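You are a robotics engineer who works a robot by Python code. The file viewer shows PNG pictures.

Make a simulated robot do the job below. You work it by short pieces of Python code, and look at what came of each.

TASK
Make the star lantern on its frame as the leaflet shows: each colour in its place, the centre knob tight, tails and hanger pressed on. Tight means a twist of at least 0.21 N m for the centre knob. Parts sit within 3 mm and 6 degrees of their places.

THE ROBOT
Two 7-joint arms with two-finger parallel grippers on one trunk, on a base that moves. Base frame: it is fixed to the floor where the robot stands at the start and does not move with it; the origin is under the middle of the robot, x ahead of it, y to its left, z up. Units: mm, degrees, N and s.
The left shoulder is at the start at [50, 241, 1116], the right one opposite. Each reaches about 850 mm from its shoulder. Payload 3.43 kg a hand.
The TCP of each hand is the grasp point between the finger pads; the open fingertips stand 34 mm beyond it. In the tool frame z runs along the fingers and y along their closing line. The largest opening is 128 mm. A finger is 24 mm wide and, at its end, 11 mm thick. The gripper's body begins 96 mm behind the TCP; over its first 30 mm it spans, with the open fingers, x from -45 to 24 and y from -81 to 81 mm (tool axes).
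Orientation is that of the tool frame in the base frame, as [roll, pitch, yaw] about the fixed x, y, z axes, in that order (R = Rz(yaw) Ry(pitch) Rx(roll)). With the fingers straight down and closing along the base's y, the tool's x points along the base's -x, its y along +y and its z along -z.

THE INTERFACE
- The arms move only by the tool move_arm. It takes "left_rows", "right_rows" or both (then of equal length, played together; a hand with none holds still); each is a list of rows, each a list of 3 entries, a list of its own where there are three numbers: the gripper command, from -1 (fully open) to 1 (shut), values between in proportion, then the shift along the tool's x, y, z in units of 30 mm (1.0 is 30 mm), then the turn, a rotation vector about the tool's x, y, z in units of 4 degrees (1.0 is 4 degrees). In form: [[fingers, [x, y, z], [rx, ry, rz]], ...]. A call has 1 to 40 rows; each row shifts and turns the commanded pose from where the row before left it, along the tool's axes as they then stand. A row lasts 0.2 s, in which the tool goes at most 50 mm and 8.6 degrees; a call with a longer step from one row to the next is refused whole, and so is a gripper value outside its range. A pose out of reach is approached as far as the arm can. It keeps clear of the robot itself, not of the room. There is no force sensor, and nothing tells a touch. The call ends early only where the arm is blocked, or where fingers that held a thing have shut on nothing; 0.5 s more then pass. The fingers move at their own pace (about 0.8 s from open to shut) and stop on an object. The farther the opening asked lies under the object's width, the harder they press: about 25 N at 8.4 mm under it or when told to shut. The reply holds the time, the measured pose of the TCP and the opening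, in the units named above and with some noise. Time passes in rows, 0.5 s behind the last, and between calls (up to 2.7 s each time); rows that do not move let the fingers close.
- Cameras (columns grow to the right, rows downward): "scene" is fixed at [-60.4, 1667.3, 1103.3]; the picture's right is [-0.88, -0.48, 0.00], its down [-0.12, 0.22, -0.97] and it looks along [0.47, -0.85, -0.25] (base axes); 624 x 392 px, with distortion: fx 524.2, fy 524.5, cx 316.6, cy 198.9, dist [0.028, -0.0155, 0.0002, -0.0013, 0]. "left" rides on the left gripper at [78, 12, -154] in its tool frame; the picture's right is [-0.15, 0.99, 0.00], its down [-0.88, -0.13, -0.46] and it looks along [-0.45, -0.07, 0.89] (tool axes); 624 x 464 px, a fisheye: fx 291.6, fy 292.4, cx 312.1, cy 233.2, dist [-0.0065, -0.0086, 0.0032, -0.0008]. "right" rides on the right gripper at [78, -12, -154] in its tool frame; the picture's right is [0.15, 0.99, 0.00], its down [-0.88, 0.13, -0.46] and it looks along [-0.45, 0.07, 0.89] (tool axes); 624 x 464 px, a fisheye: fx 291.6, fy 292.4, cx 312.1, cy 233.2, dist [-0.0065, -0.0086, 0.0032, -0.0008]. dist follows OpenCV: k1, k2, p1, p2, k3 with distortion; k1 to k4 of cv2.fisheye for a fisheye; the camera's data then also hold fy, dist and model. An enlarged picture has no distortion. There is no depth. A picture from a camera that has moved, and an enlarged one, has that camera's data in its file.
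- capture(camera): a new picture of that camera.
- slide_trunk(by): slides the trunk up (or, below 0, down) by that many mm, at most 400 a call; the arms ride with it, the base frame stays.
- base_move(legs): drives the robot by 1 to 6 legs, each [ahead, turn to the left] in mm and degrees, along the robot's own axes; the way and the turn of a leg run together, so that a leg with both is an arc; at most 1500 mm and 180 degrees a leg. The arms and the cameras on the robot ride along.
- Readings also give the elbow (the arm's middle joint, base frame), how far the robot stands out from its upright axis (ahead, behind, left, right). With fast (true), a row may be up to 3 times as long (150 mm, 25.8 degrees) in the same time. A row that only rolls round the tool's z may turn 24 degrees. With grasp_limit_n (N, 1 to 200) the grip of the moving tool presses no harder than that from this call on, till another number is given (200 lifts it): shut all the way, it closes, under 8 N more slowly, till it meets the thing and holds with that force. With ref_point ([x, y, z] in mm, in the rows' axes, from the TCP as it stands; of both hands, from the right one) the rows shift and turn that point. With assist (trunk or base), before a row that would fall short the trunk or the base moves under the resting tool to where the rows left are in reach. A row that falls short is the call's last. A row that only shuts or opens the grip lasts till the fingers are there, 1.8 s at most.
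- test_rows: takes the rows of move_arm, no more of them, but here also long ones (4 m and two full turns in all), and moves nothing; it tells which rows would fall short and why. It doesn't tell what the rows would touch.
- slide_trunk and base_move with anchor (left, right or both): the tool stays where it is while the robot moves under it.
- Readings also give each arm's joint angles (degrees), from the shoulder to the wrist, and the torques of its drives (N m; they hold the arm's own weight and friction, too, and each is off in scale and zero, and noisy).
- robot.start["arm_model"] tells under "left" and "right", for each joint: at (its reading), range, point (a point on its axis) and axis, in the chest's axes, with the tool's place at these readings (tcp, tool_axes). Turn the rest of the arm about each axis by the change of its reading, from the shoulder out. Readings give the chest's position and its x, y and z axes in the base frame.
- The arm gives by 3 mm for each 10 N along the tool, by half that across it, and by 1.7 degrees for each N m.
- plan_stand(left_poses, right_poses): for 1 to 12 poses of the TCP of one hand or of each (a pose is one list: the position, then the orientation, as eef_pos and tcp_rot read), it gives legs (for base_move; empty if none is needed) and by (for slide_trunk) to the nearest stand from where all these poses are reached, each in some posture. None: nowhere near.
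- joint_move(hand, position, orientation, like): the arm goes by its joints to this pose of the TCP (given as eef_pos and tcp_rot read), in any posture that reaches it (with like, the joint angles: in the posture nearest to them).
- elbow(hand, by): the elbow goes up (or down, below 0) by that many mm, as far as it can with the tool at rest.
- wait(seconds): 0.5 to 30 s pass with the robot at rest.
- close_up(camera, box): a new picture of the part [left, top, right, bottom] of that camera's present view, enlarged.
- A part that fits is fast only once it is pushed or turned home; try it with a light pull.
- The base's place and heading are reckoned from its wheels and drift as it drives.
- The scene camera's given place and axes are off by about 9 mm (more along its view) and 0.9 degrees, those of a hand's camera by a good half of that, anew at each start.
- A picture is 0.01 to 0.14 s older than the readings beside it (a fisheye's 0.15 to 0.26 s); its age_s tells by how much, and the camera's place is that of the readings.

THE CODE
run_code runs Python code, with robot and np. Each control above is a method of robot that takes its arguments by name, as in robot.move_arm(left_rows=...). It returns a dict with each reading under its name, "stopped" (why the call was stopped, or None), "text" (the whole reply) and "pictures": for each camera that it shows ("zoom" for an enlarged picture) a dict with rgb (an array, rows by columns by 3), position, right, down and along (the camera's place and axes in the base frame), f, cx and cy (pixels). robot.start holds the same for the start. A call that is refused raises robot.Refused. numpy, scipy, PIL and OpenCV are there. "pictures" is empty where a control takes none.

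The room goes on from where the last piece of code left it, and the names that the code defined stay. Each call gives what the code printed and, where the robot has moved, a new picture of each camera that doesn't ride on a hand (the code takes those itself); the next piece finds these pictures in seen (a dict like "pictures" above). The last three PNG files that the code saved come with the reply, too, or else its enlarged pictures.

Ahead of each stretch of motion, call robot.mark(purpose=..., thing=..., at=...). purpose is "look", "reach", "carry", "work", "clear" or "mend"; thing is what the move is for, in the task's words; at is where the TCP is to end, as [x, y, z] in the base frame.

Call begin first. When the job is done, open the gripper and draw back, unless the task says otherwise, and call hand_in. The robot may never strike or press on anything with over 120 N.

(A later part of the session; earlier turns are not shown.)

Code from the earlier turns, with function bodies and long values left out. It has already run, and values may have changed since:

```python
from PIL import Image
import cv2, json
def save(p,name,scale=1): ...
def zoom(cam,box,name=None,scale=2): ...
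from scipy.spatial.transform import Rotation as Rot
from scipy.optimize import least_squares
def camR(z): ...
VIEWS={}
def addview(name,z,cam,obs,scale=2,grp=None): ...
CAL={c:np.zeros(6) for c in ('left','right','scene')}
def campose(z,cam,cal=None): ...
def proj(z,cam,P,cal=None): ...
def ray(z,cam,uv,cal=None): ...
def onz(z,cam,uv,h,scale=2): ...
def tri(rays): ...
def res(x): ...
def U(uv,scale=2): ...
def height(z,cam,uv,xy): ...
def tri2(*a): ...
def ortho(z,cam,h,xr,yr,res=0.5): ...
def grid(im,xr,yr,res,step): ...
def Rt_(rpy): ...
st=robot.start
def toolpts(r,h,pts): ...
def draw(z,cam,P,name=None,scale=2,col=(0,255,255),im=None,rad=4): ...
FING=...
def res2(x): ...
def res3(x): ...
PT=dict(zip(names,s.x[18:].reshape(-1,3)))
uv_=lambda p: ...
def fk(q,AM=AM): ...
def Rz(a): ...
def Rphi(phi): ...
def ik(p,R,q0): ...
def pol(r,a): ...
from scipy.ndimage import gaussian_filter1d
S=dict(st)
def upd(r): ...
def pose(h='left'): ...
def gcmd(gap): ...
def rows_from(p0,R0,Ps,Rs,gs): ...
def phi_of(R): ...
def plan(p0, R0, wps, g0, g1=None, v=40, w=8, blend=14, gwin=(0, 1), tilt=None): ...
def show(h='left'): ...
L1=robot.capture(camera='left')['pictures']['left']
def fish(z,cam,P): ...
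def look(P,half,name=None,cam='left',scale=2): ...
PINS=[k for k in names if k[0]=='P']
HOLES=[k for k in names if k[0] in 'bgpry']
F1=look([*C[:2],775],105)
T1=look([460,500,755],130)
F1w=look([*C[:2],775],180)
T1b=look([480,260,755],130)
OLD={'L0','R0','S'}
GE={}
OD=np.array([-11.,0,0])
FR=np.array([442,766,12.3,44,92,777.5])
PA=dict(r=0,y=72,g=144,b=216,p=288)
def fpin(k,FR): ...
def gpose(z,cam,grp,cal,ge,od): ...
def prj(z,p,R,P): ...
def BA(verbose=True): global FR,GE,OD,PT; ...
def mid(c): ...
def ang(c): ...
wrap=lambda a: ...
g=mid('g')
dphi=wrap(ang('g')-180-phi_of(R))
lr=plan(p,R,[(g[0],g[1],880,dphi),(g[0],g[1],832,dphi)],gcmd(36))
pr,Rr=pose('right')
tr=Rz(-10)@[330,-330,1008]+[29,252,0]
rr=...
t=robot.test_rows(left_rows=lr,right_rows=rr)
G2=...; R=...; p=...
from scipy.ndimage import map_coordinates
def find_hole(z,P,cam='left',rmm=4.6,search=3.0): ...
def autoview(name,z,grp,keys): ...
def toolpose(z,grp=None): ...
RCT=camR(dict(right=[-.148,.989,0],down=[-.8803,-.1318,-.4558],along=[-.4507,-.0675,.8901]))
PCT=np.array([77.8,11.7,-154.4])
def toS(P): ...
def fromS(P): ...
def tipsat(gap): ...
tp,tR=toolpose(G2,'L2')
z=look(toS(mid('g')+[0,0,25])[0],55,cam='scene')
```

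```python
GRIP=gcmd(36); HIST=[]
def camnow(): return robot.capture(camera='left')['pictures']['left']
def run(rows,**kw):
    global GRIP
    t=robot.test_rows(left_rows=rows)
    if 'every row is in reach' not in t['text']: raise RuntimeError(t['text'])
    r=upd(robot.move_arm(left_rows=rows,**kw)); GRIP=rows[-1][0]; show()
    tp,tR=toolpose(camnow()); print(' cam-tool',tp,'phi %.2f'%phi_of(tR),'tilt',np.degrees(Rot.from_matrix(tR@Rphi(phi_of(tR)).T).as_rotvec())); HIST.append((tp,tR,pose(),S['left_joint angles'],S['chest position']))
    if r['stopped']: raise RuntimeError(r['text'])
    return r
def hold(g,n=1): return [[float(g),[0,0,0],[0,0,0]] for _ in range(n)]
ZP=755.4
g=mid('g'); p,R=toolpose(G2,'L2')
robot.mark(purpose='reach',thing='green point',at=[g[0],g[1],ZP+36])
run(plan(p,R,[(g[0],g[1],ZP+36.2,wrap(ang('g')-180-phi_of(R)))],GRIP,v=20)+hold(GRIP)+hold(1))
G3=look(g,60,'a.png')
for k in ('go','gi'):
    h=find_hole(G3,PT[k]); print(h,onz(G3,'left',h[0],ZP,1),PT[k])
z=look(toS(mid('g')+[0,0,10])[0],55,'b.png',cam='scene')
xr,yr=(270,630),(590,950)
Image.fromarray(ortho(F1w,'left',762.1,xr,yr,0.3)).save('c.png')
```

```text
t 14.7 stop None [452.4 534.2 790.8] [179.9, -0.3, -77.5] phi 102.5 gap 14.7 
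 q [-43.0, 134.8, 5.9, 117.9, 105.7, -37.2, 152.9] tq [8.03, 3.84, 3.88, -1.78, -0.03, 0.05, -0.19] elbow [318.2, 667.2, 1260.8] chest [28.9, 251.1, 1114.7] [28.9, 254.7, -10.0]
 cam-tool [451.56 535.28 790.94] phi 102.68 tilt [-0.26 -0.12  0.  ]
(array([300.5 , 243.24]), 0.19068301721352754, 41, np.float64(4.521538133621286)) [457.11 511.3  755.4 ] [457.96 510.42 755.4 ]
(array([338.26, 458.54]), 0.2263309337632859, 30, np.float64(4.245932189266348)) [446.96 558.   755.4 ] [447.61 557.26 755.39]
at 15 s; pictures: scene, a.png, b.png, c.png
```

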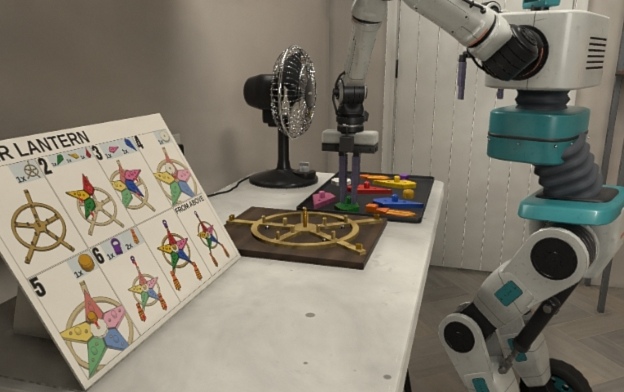

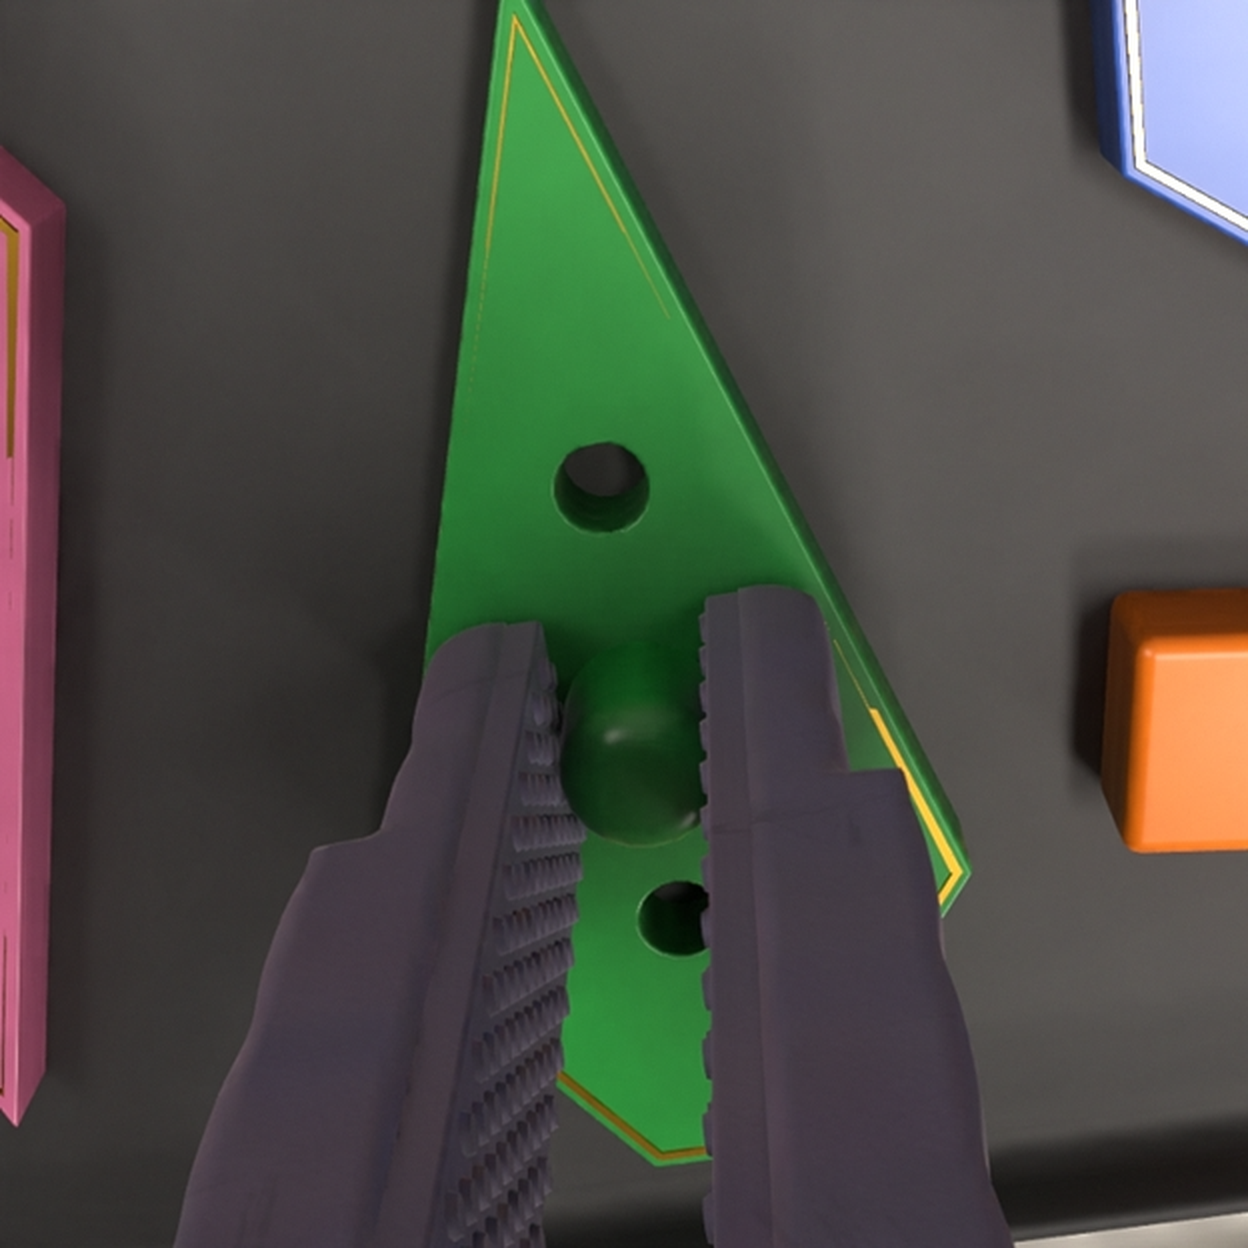

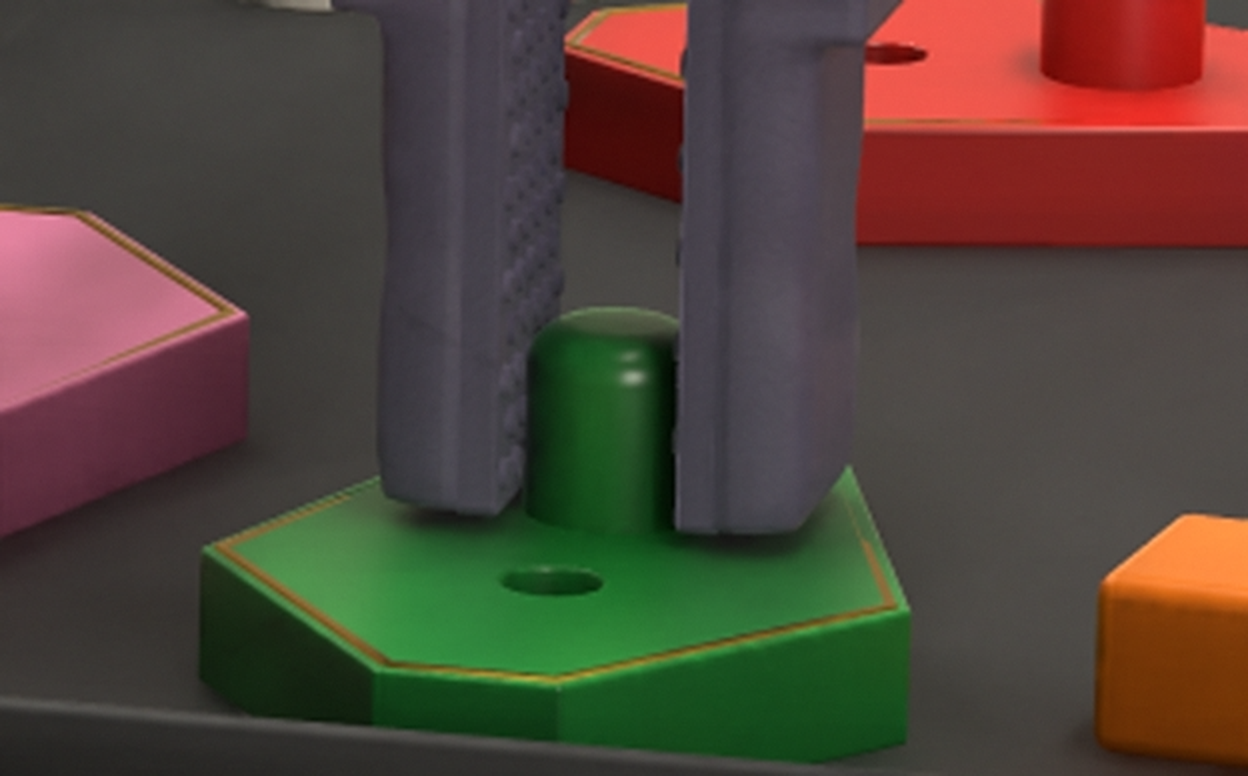

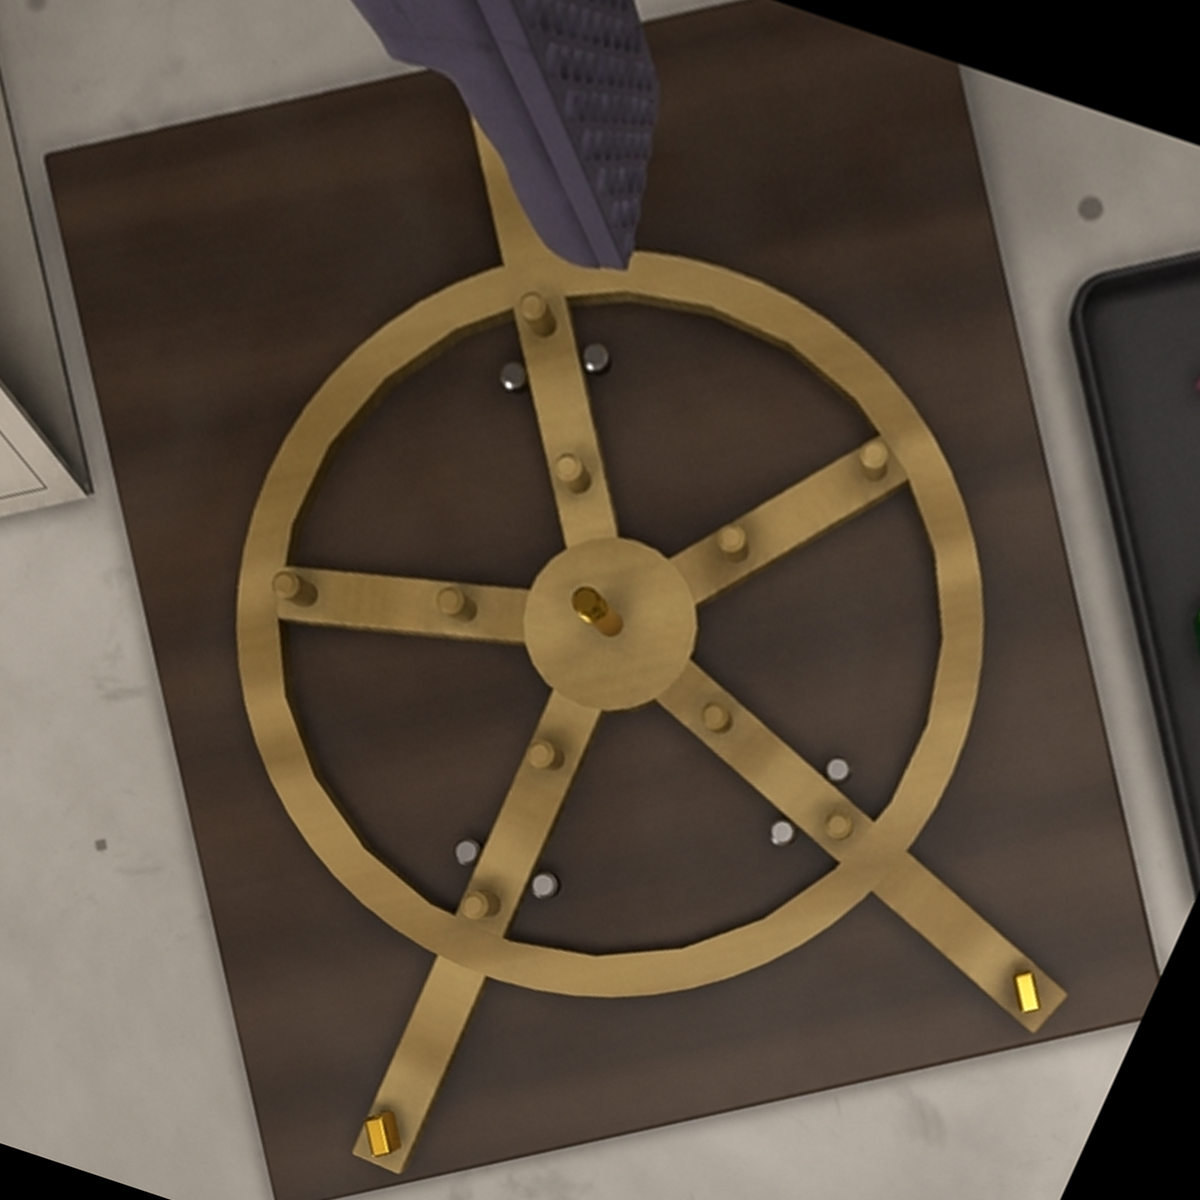

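```python
ZF=762.1
def circ(c,r,n,z=0,sgn=1):
    a=np.linspace(0,2*np.pi,n,endpoint=False); N=np.c_[np.cos(a),np.sin(a),0*a]; return np.array([c[0],c[1],z])+r*N,N*sgn
def seg(a,b,step,z=0):
    a=np.array([*a,z],float);b=np.array([*b,z],float);L=np.linalg.norm(b-a);n=max(2,int(L/step));d=(b-a)/L
    return a+np.linspace(0,L,n)[:,None]*d,np.tile([d[1],-d[0],0],(n,1))
def cat(l): return np.vstack([x[0] for x in l]),np.vstack([x[1] for x in l])
def frame_model():
    l=[]; P,N=circ((0,0),111.85,240); a=np.degrees(np.arctan2(P[:,1],P[:,0])); m=np.all([np.abs(wrap(a-b))>6 for b in (0,144,216)],0); l.append((P[m],N[m]))
    P,N=circ((0,0),26,60); a=np.degrees(np.arctan2(P[:,1],P[:,0])); m=np.all([np.abs(wrap(a-b))>22 for b in range(0,360,72)],0); l.append((P[m],N[m]))
    for b in range(0,360,72):
        for r0,r1 in [(28,74)]+([(115,152)] if b in(0,144,216) else [(74,96)]):
            for P,N in (seg((r0,-8),(r1,-8),2),seg((r1,8),(r0,8),2)): l.append((P@Rz(b).T,N@Rz(b).T))
    return cat(l)
FM=frame_model()
def T6(x): return Rot.from_rotvec(np.radians([x[4],x[5],0])).as_matrix()@Rz(x[3]),np.array(x[:3])
def isgold(ci,co): return (ci[0]>70)&(0.68<ci[1]/(ci[0]+1)<0.92)&(0.25<ci[2]/(ci[0]+1)<0.68)&(co[0]<0.8*ci[0])&(co[0]>co[2]*1.03)&(co[0]>co[1])&(co[1]>0.55*co[0])
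def edgefit(zs,model,x0,sig,test=None,wins=(3,1.5,0.8),cam='left',name=None,chan=None,ming=2.0,quiet=False):
    P0,N0=model; x=np.array(x0,float); x0=x.copy(); sig=np.array(sig,float)
    for win in wins:
        R,t=T6(x); P=P0@R.T+t; N=N0@R.T; M=[]
        for z in zs:
            im=cv2.GaussianBlur(np.asarray(z['rgb']).astype(np.float32),(0,0),0.7); H,W=im.shape[:2]
            a=proj(z,cam,P); b=proj(z,cam,P+N); tg=proj(z,cam,P+np.cross(R[:,2],N)*0.1)-a; tg/=np.linalg.norm(tg,axis=1)[:,None]
            n=np.c_[tg[:,1],-tg[:,0]]; sc=((b-a)*n).sum(1); n*=np.sign(sc)[:,None]; sc=np.abs(sc); idx=[];q=[]
            for i in range(len(P)):
                w=max(2,win*sc[i])
                if not(w+4<a[i,0]<W-w-5 and w+4<a[i,1]<H-w-5): continue
                tt=np.arange(-w-3,w+3.01,0.1); xy=(a[i]+tt[:,None]*n[i]).astype(np.float32)
                c=np.array([map_coordinates(im[...,k],[xy[:,1],xy[:,0]],order=1) for k in range(3)]).T
                dv=-gaussian_filter1d(c.max(1) if chan is None else chan(c),6,order=1)*10
                j=30+np.argmax(dv[30:-30])
                if dv[j]<ming or j==30 or j==len(dv)-31: continue
                if test and not test(c[j-28],c[j+28]): continue
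                idx.append(i); q.append(xy[j])
            if idx: M.append((z,np.array(idx),np.array(q),n[idx]))
        def f(x):
            R,t=T6(x); return np.r_[np.concatenate([((proj(z,cam,P0[i]@R.T+t)-q)*n).sum(1) for z,i,q,n in M]),(x-x0)/sig]
        wt=None
        for it in range(5):
            r=f(x)[:-6]; s_=max(0.3,1.48*np.median(np.abs(r))); wt=np.r_[1/(1+(r/(2*s_))**2)/0.8,np.ones(6)]
            s=least_squares(lambda x:f(x)*wt,x); x=s.x
    r=f(x)[:-6]
    if not quiet: print('fit',x,'n',len(r),'med %.2f'%np.median(np.abs(r)),'sd',np.sqrt(np.diag(np.linalg.inv(s.jac.T@s.jac))))
    if name:
        R,t=T6(x); im=draw(zs[0],cam,P0@R.T+t,rad=1,col=(255,0,255))
        for z,i,q,n in M[:1]: draw(zs[0],cam,P0[i]@R.T+t,name,rad=2,im=im)
    return x
print(FR); xf=edgefit([F1w,F1],FM,[FR[0],FR[1],ZF,FR[2],0,0],[5,5,1,2,.15,.15],isgold,name='a.png')
HM=cat([circ((24,0),4.5,40,sgn=-1),circ((-24,0),4.5,40,sgn=-1)])
sat=lambda ci,co:(ci.max()-ci.min())>0.3*ci.max() and co.max()<0.75*ci.max()
xg=edgefit([G3],HM,[452,534.6,ZP,ang('g'),0,0],[5,5,.7,3,.15,.15],sat,wins=(1.5,.8,.5),name='b.png',ming=1)
def inhand(z,x):
    tp,tR=toolpose(z); R,t=T6(x); return tR.T@R,tR.T@(t-tp)
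def inworld(z,H):
    tp,tR=toolpose(z); R=tR@H[0]; t=tp+tR@H[1]; th=np.degrees(np.arctan2(R[1,0],R[0,0])); e=np.degrees(Rot.from_matrix(R@Rz(-th)).as_rotvec()); return np.r_[t,th,e[:2]]
HELD=inhand(G3,xg); print(HELD)
```

```text
[443.2  767.66  12.77  44.    91.82 778.1 ]
fit [442.93 766.98 762.41  12.46   0.15  -0.14] n 1068 med 0.20 sd [0.03 0.03 0.11 0.02 0.06 0.06]
fit [451.82 534.77 755.25 -77.3   -0.02  -0.01] n 67 med 0.17 sd [0.04 0.13 0.3  0.09 0.14 0.15]
(array([[ 1., -0.,  0.],
       [-0., -1., -0.],
       [ 0.,  0., -1.]]), array([ 0.38, -0.1 , 35.69]))
at 15 s; pictures: a.png, b.png
```

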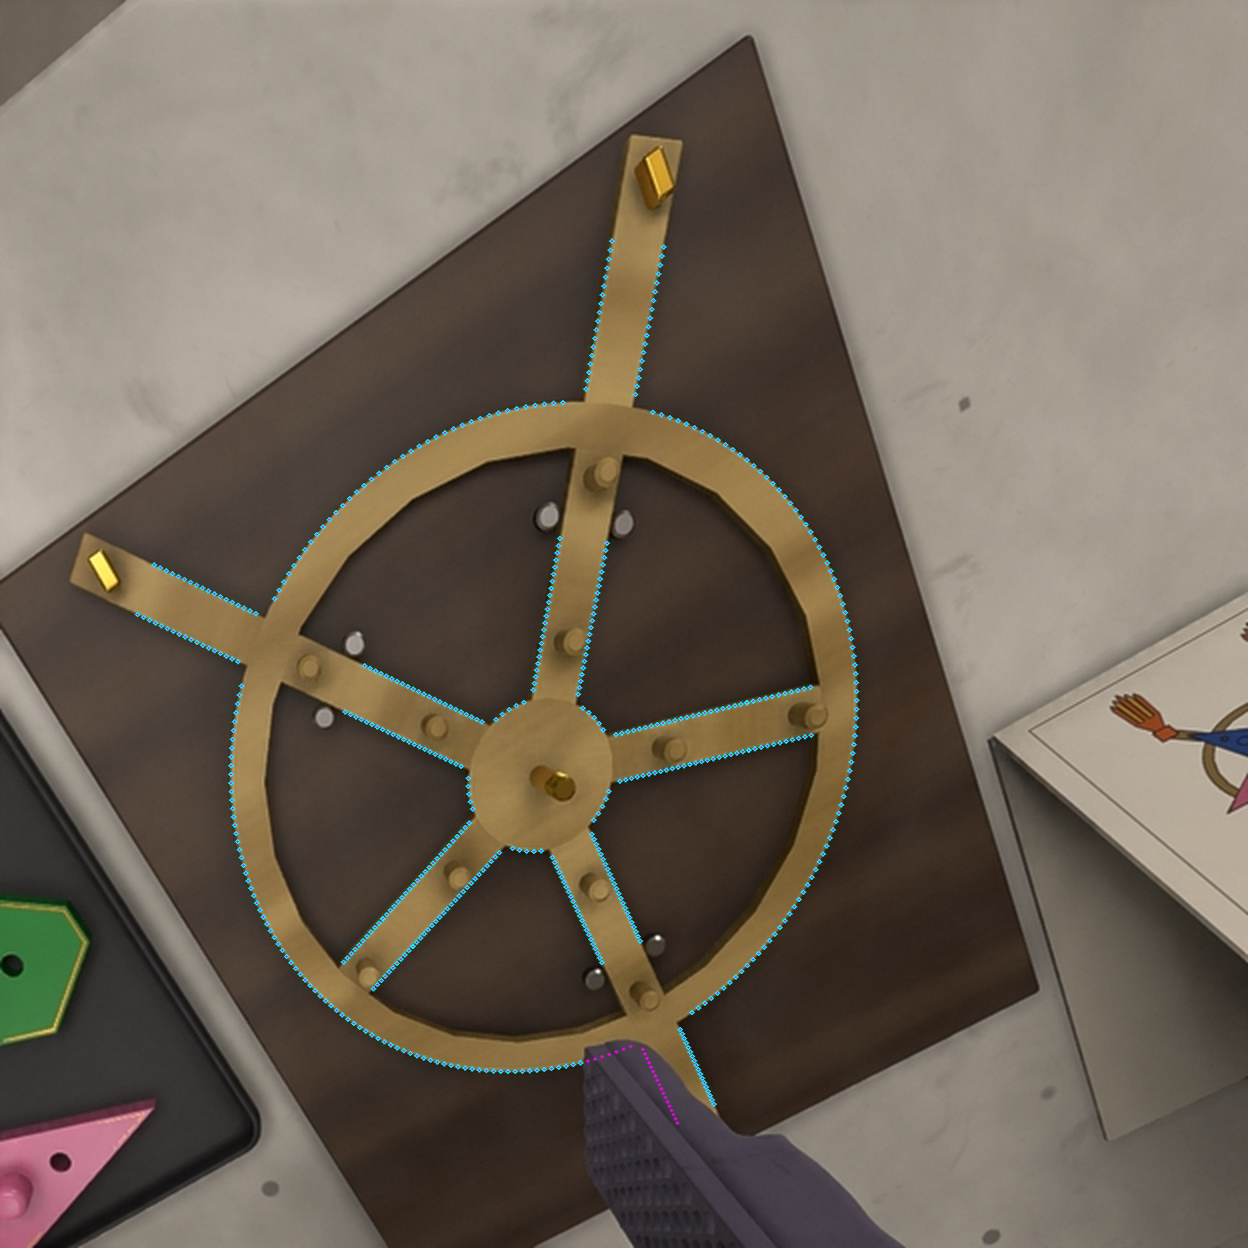

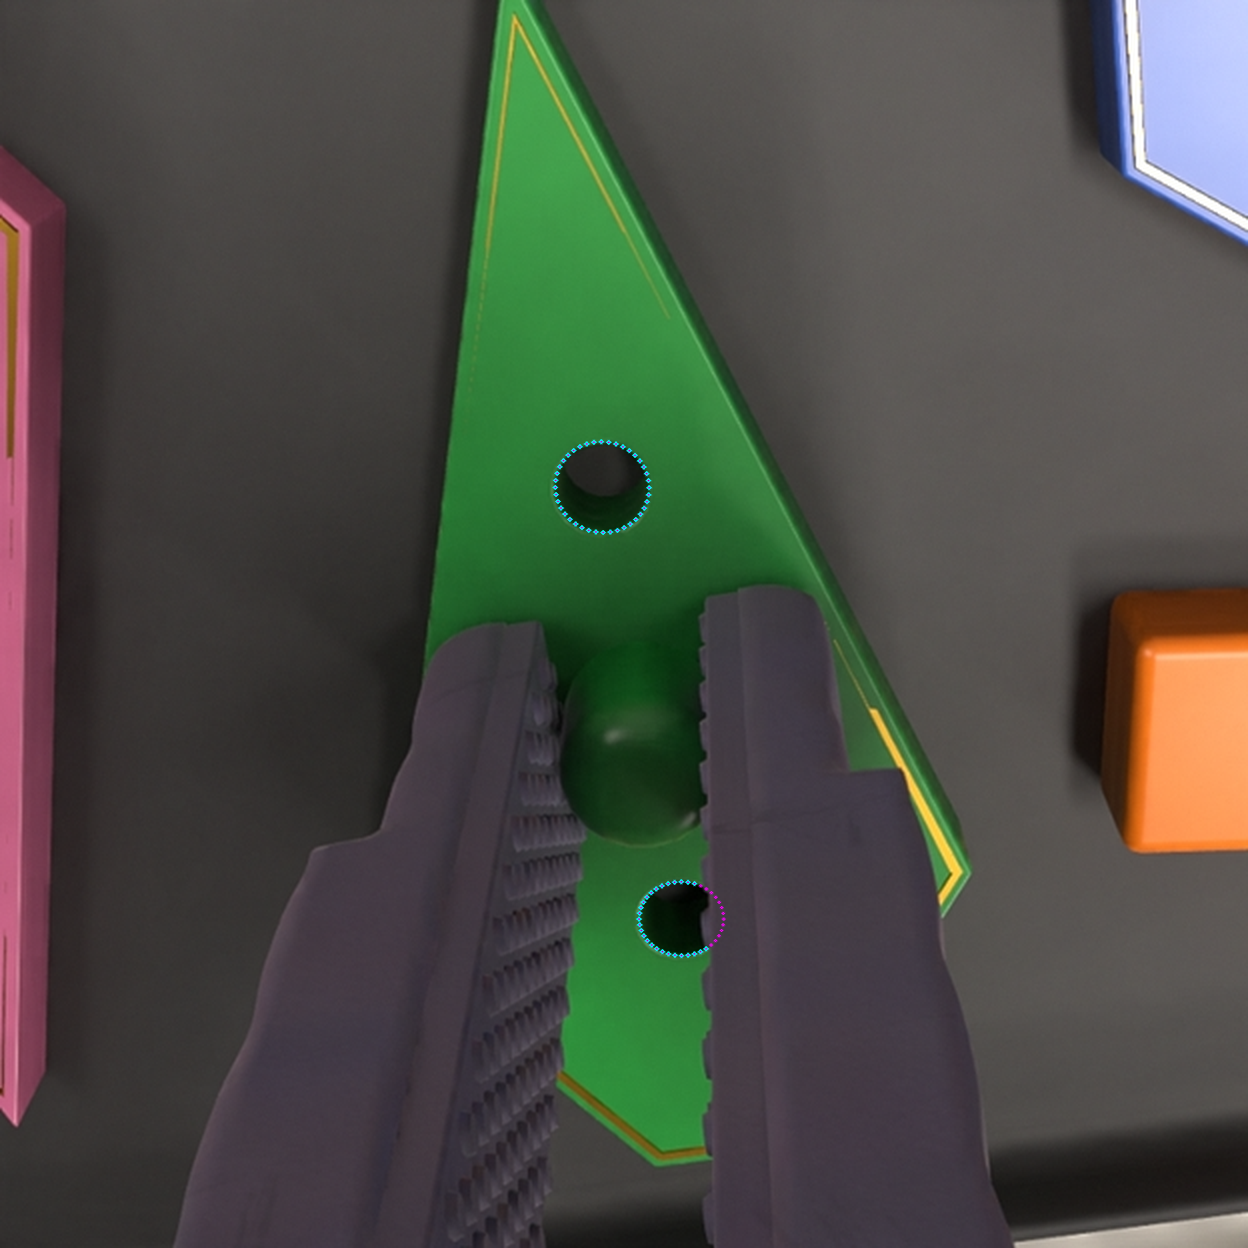

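```python
XF=np.array([443.1,767.3,ZF,12.55,0,0])
def cur():
    p1,R1=pose(); p2,R2=toolpose(camnow()); return (p1+p2)/2,Rot.from_matrix([R1,R2]).mean().as_matrix()
def fpt(r,a,xf=None,dz=0):
    xf=XF if xf is None else xf; R,t=T6(xf); return t+R@np.array([r*np.cos(np.radians(a)),r*np.sin(np.radians(a)),dz])
def carry(thing,xy,zend,dphi,zup=868,purpose='carry',g1=None,at=None,gw=0.0,**kw):
    p,R=cur(); wps=[]
    if zup-p[2]>3: wps.append((p[0],p[1],zup,0))
    wps+=[(xy[0],xy[1],zup,dphi),(xy[0],xy[1],zend,dphi)]
    rows=plan(p,R,wps,GRIP,g1,gwin=(gw,1),v=40,w=8.4)
    robot.mark(purpose=purpose,thing=thing,at=[float(x) for x in (at if at is not None else (xy[0],xy[1],zend))]); print('rows',len(rows))
    return run(rows,**kw)
def measure_piece(c,name='a.png'):
    global HELD
    z0=camnow(); x0=inworld(z0,HELD); zh=look(x0[:3],45)
    xp=edgefit([zh],HM,x0,[3,3,.3,3,.15,.15],sat,wins=(2,.8,.5),ming=1,name='b.png')
    zs=[look(fpt(55,PA[c]),125)]
    xf=edgefit(zs,FM,XF,[5,5,1,2,.2,.2],isgold,name=name)
    t=fpt(68,PA[c],xf,12); d=t-xp[:3]; da=wrap(xf[3]+PA[c]-xp[3]); print('in-hand change',xp-x0,'\nto go',d,'turn %.2f'%da)
    return d,da,xf,xp
t=fpt(68,PA['g']); dphi=wrap(XF[3]+PA['g']-xg[3]); off=Rphi(phi_of(cur()[1])+dphi)@HELD[1]
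carry('green point',t-off,833,dphi,at=t-off+[0,0,12])
d,da,xf,xp=measure_piece('g')
look(toS(t+[0,0,20])[0],75,'c.png',cam='scene');
```

```text
rows 20
t 19.3 stop None [382.3 793.1 834.6] [179.8, 0.1, 156.7] phi -23.3 gap 14.7 
 q [25.1, 115.6, -58.2, 103.0, 109.0, -56.7, -23.9] tq [1.86, 11.02, 5.4, -1.77, -0.09, 0.05, -0.11] elbow [128.1, 772.0, 1227.8] chest [26.9, 252.2, 1116.8] [28.9, 254.7, -10.0]
 cam-tool [382.52 793.14 834.1 ] phi -23.11 tilt [ 0.2  -0.21  0.  ]
fit [382.22 793.26 798.65 156.8    0.15  -0.44] n 40 med 0.59 sd [0.46 1.07 0.28 2.77 0.15 0.15]
fit [440.19 769.04 762.88  12.95  -0.    -0.38] n 336 med 0.20 sd [0.05 0.04 0.08 0.03 0.06 0.09]
in-hand change [-0.03 -0.06  0.25 -0.11 -0.01  0.02] 
to go [ -4.69   2.4  -24.19] turn 0.16
at 19 s; pictures: scene, b.png, a.png, c.png
```

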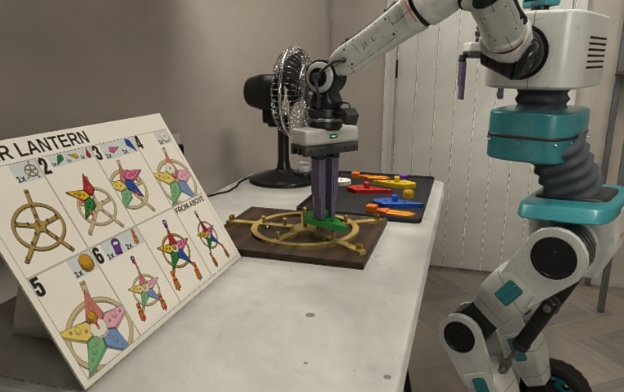

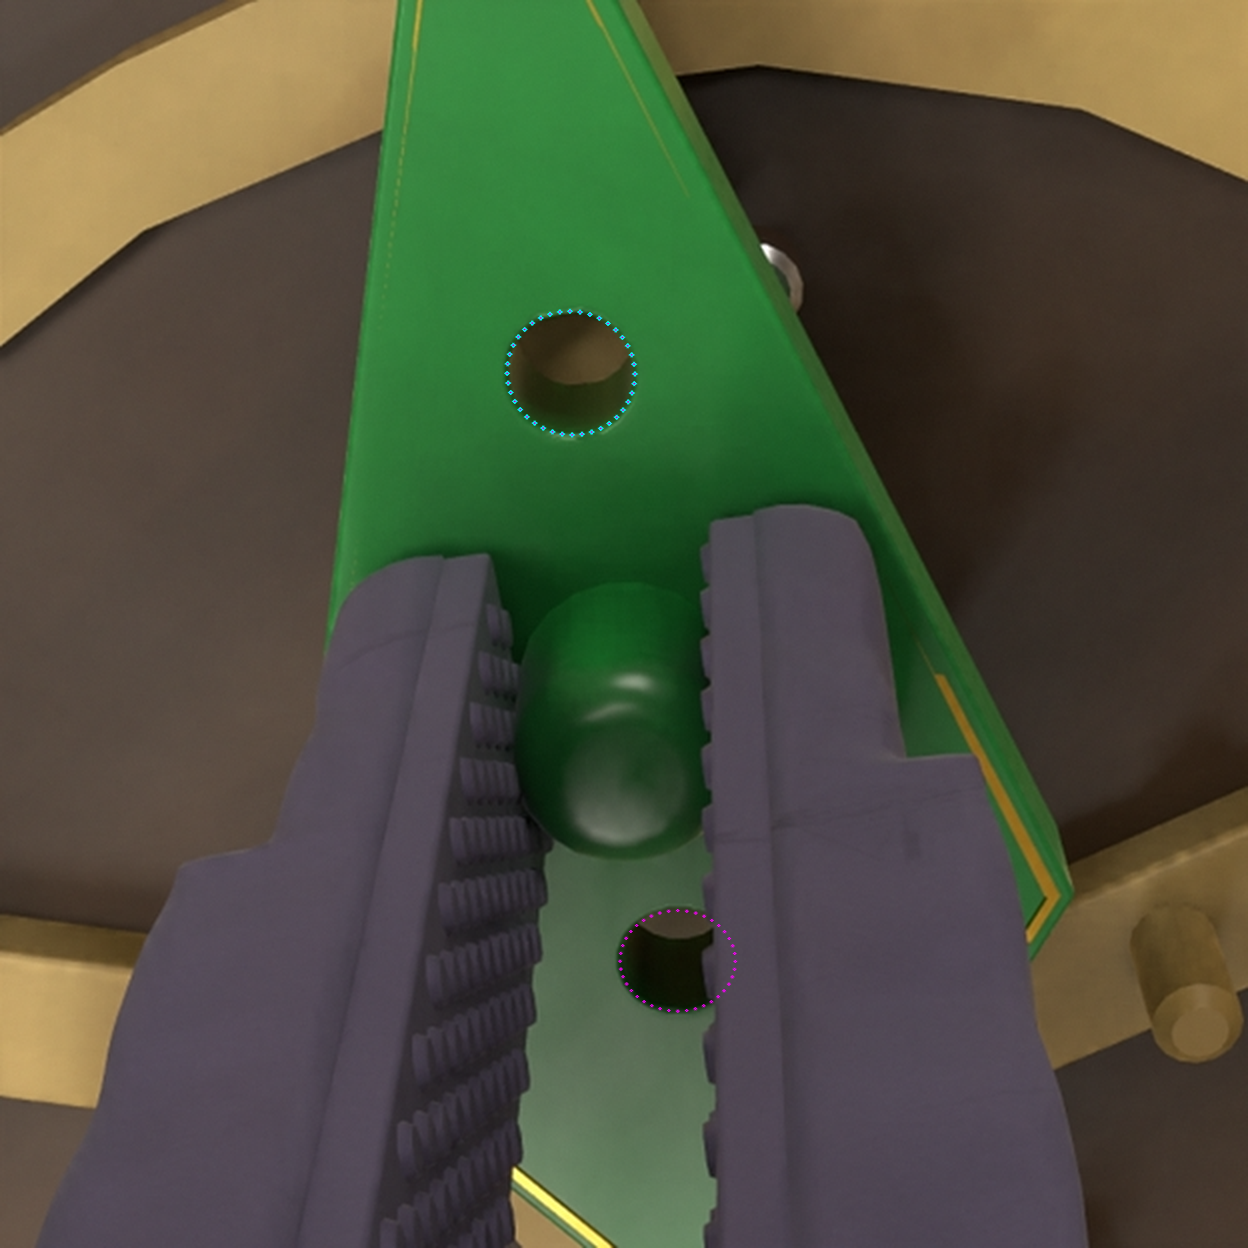

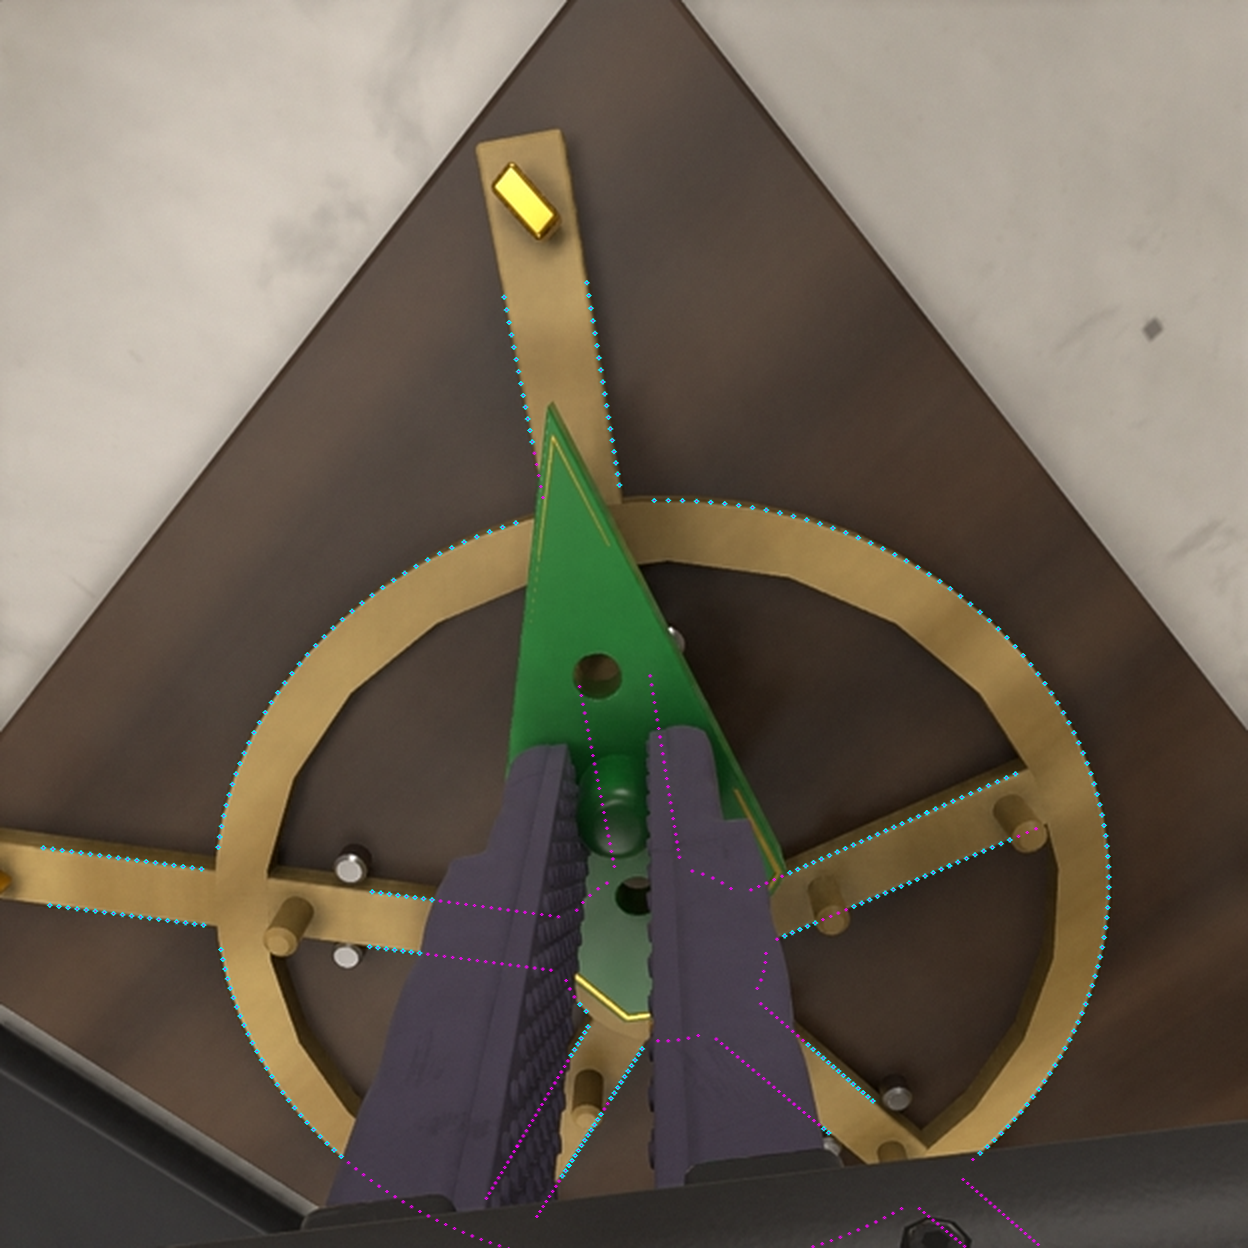

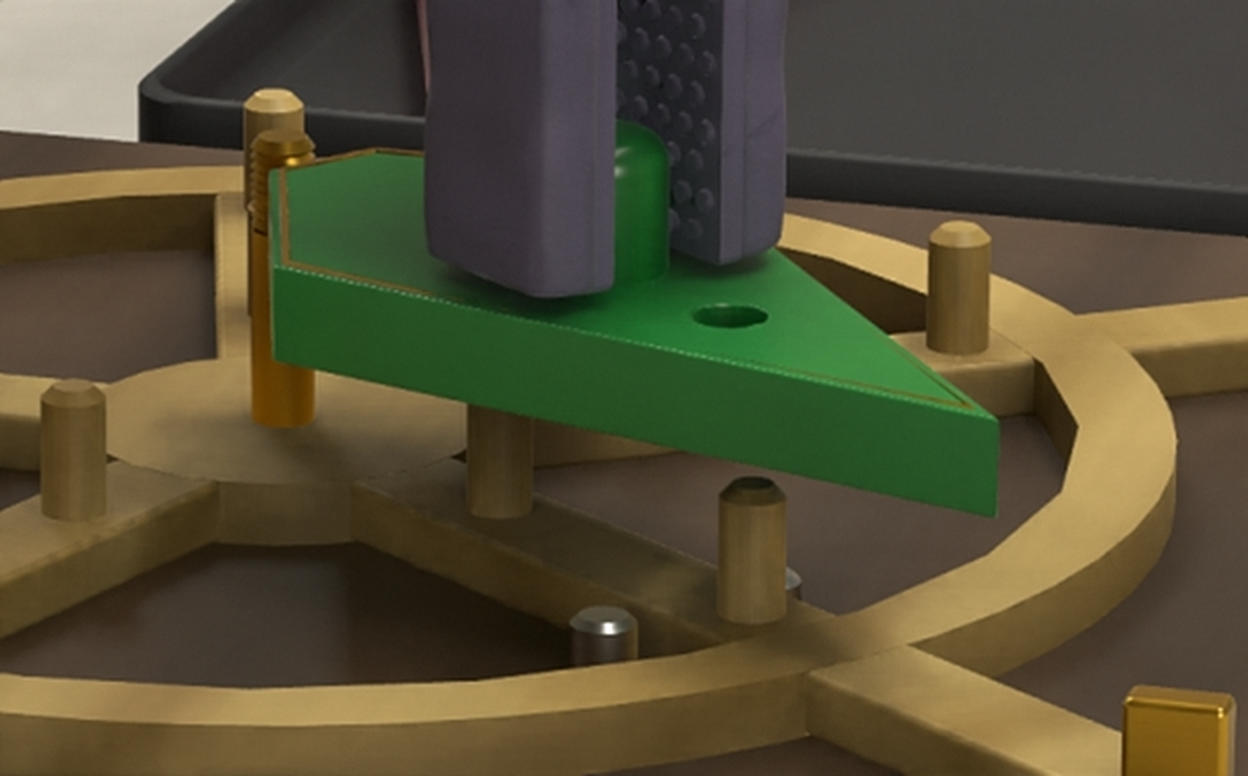

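```python
sat=lambda ci,co:(ci.max()-ci.min())>0.2*ci.max() and co.max()<0.8*ci.max() and not(ci[2]>ci[0]>ci[1] and ci[2]<1.4*ci[1])
def nudge(wps,da=0,v=10,tail=[],blend=1.5,**kw):
    p,R=toolpose(camnow()); e=np.degrees(Rot.from_matrix(R@Rphi(phi_of(R)).T).as_rotvec())
    return run(plan(p,R,[(*(p+np.array(w)),da) for w in wps],GRIP,v=v,blend=blend,tilt=e)+tail,**kw)
nudge([[d[0],d[1],d[2]+18.5]],da)
d,da,xf,xp=measure_piece('g')
look(toS(t+[0,0,20])[0],75,'c.png',cam='scene');
```

```text
t 20.2 stop None [378.2 795.5 827.1] [179.8, 0.1, 156.3] phi -23.7 gap 14.7 
 q [25.3, 115.8, -59.9, 103.1, 109.0, -55.4, -25.0] tq [2.13, 11.21, 5.31, -2.01, -0.07, 0.11, -0.18] elbow [127.3, 770.5, 1230.1] chest [26.9, 252.2, 1116.8] [28.9, 254.7, -10.0]
 cam-tool [377.61 796.15 827.76] phi -23.56 tilt [ 0.14 -0.14  0.  ]
fit [377.23 796.1  792.34 156.05   0.07  -0.41] n 67 med 0.53 sd [0.07 0.06 0.21 0.06 0.15 0.13]
fit [439.24 769.63 760.98  12.8   -0.07  -0.3 ] n 331 med 0.23 sd [0.05 0.04 0.08 0.03 0.06 0.09]
in-hand change [-0.07 -0.19  0.27 -0.41 -0.02 -0.02] 
to go [ -0.56   0.34 -19.71] turn 0.75
at 20 s; pictures: scene, b.png, a.png, c.png
```

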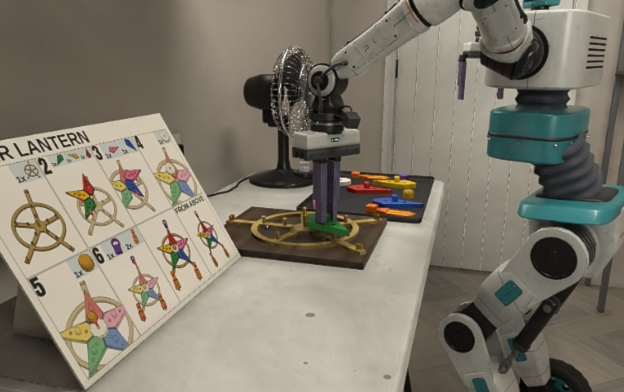

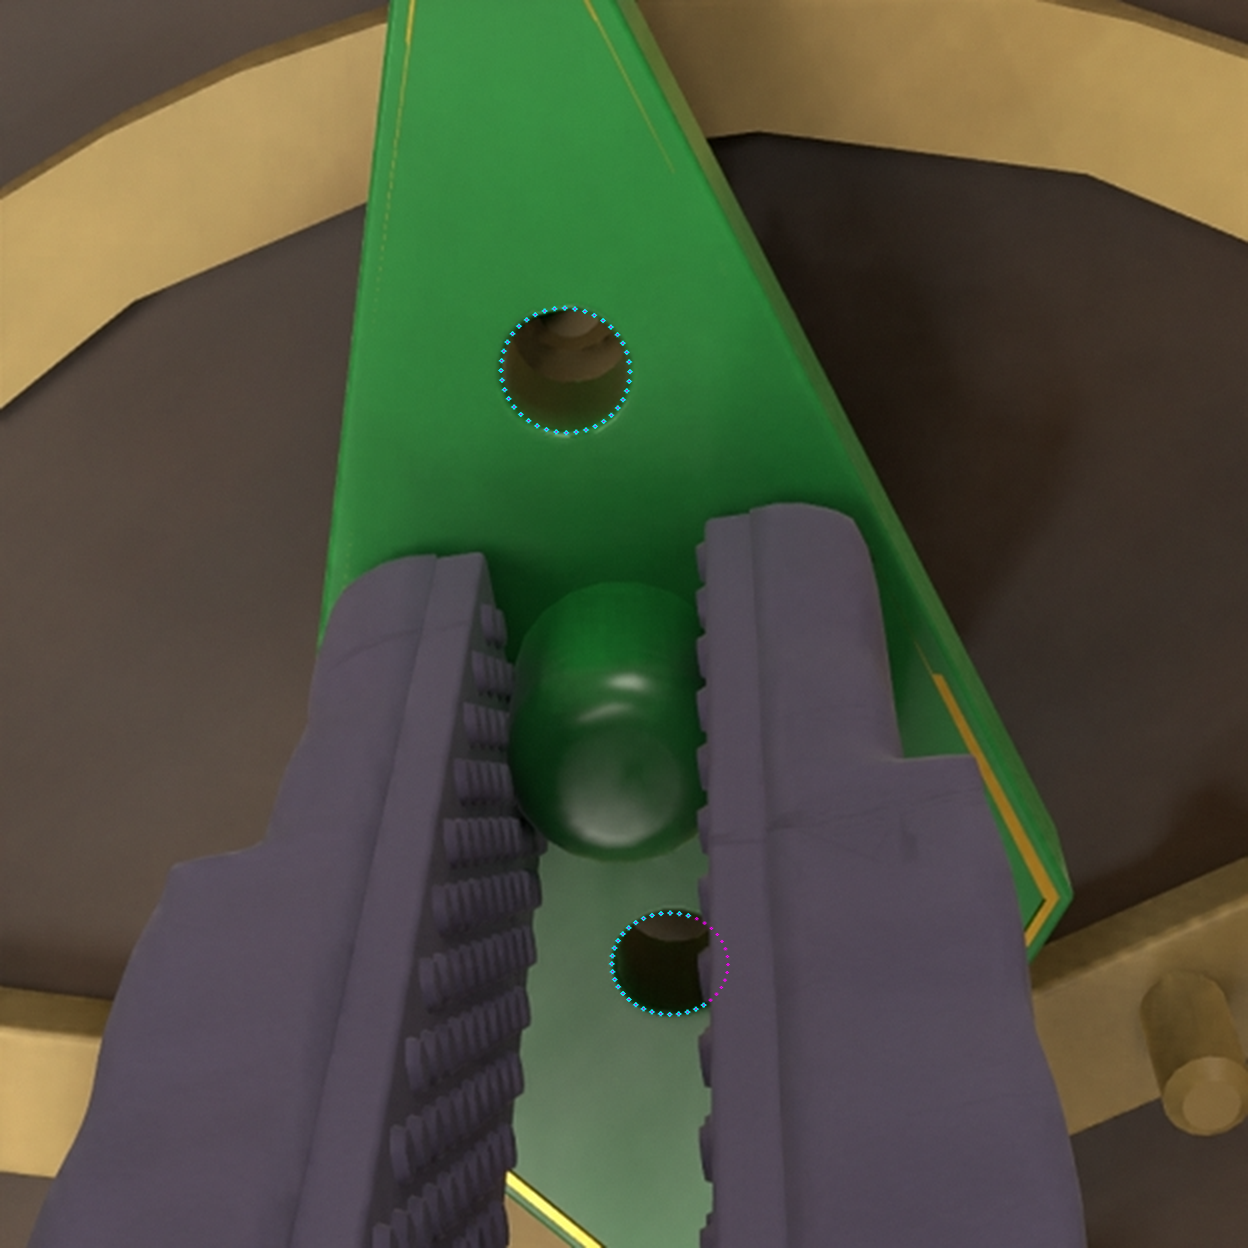

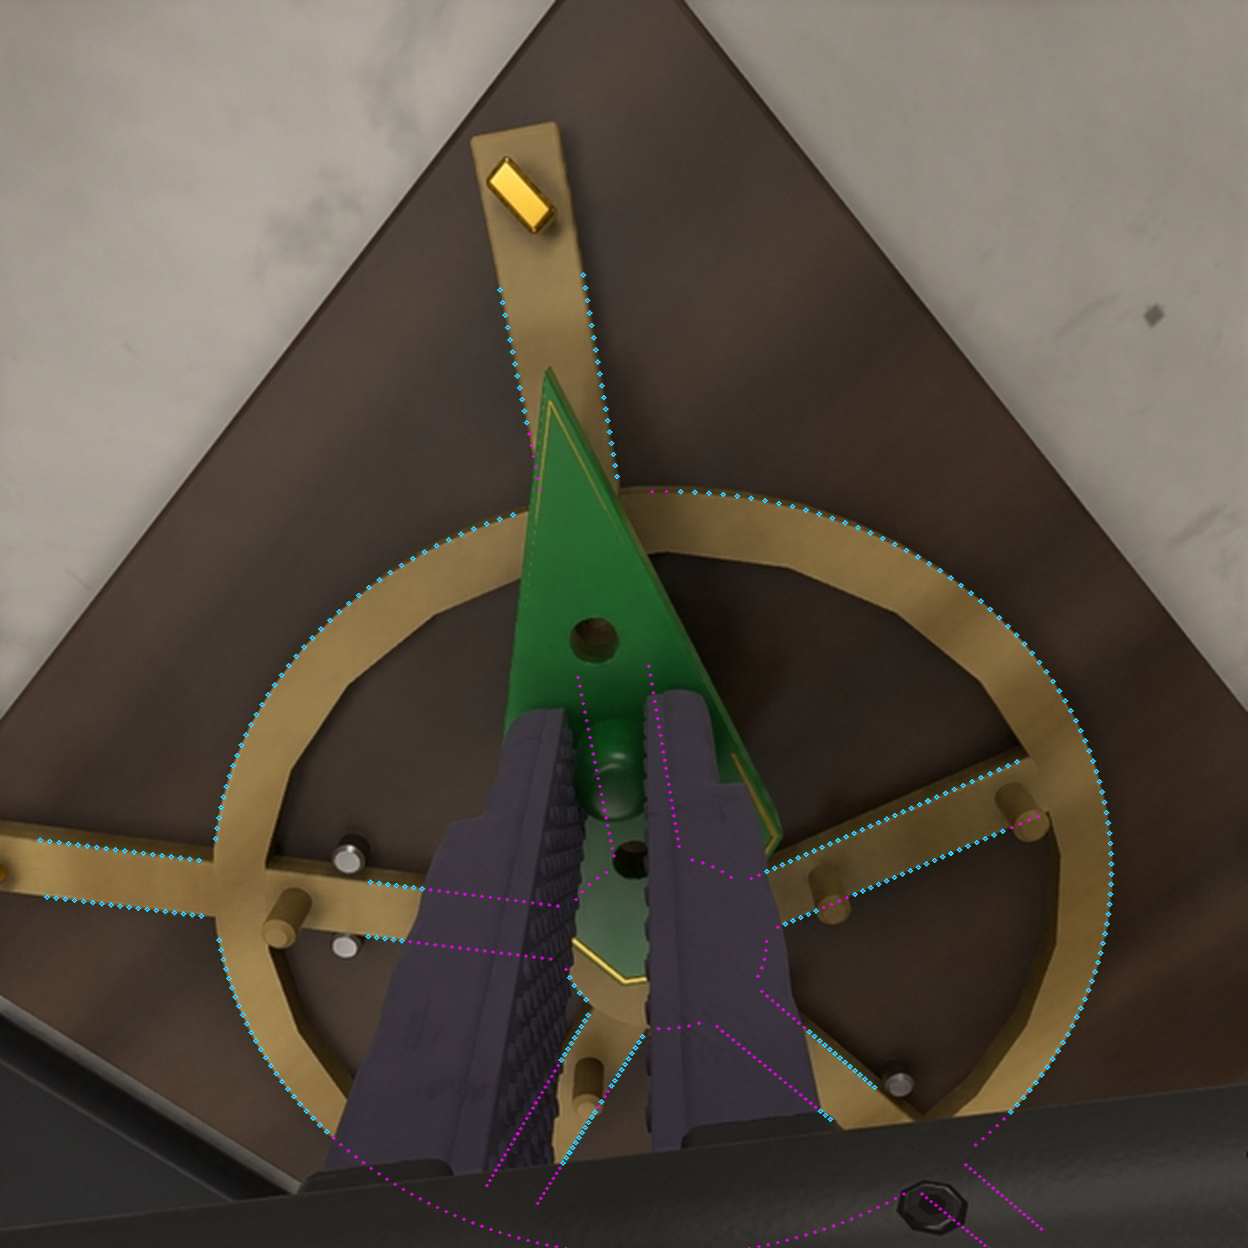

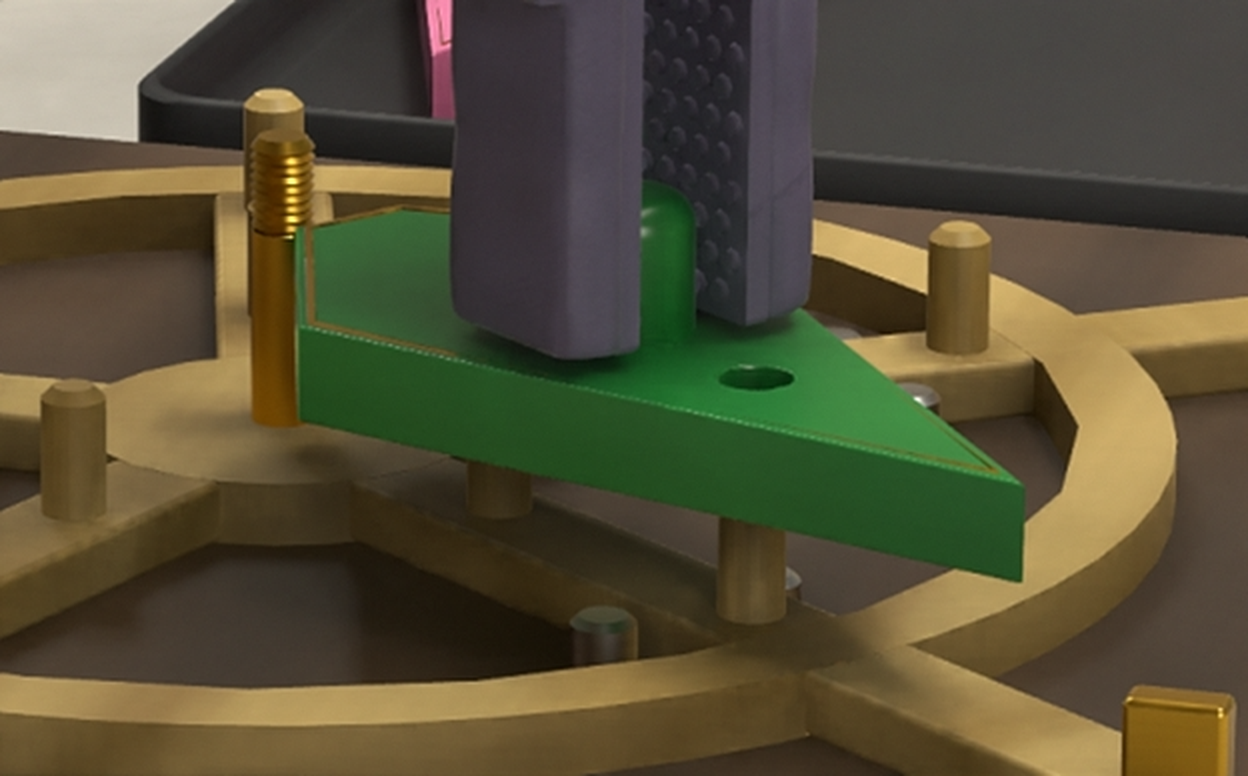

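```python
z=camnow(); print(z['age_s'],toolpose(z)[0])
d,da,xf,xp=measure_piece('g',name=None)
for hh in (90,125,160):
    zz=look(fpt(55,PA['g']),hh); print(zz['f'],zz['cx'],zz['cy'],zz['age_s']); edgefit([zz],FM,XF,[5,5,1,2,.2,.2],isgold)
zs=look(toS(t+[0,0,20])[0],75,'c.png',cam='scene');
import os
for f_ in ('a.png','b.png'):
    if os.path.exists(f_): os.remove(f_)
```

```text
0.175 [377.61 796.15 827.76]
fit [377.23 796.09 792.33 156.05   0.07  -0.41] n 67 med 0.53 sd [0.07 0.06 0.21 0.06 0.15 0.13]
fit [439.23 769.63 760.98  12.8   -0.07  -0.3 ] n 331 med 0.22 sd [0.05 0.04 0.08 0.03 0.06 0.09]
in-hand change [-0.07 -0.19  0.26 -0.4  -0.02 -0.01] 
to go [ -0.56   0.35 -19.71] turn 0.75
793.0 330.5 402.8 0.175
fit [439.45 769.48 760.49  12.69  -0.15   0.05] n 223 med 0.18 sd [0.04 0.05 0.09 0.03 0.05 0.1 ]
531.3 326.0 410.9 0.175
fit [439.24 769.63 760.99  12.79  -0.07  -0.3 ] n 331 med 0.21 sd [0.05 0.04 0.08 0.03 0.06 0.09]
368.9 322.5 423.6 0.175
fit [439.09 769.63 760.97  12.79  -0.04  -0.22] n 331 med 0.20 sd [0.07 0.06 0.12 0.04 0.08 0.11]
at 20 s; pictures: c.png
```

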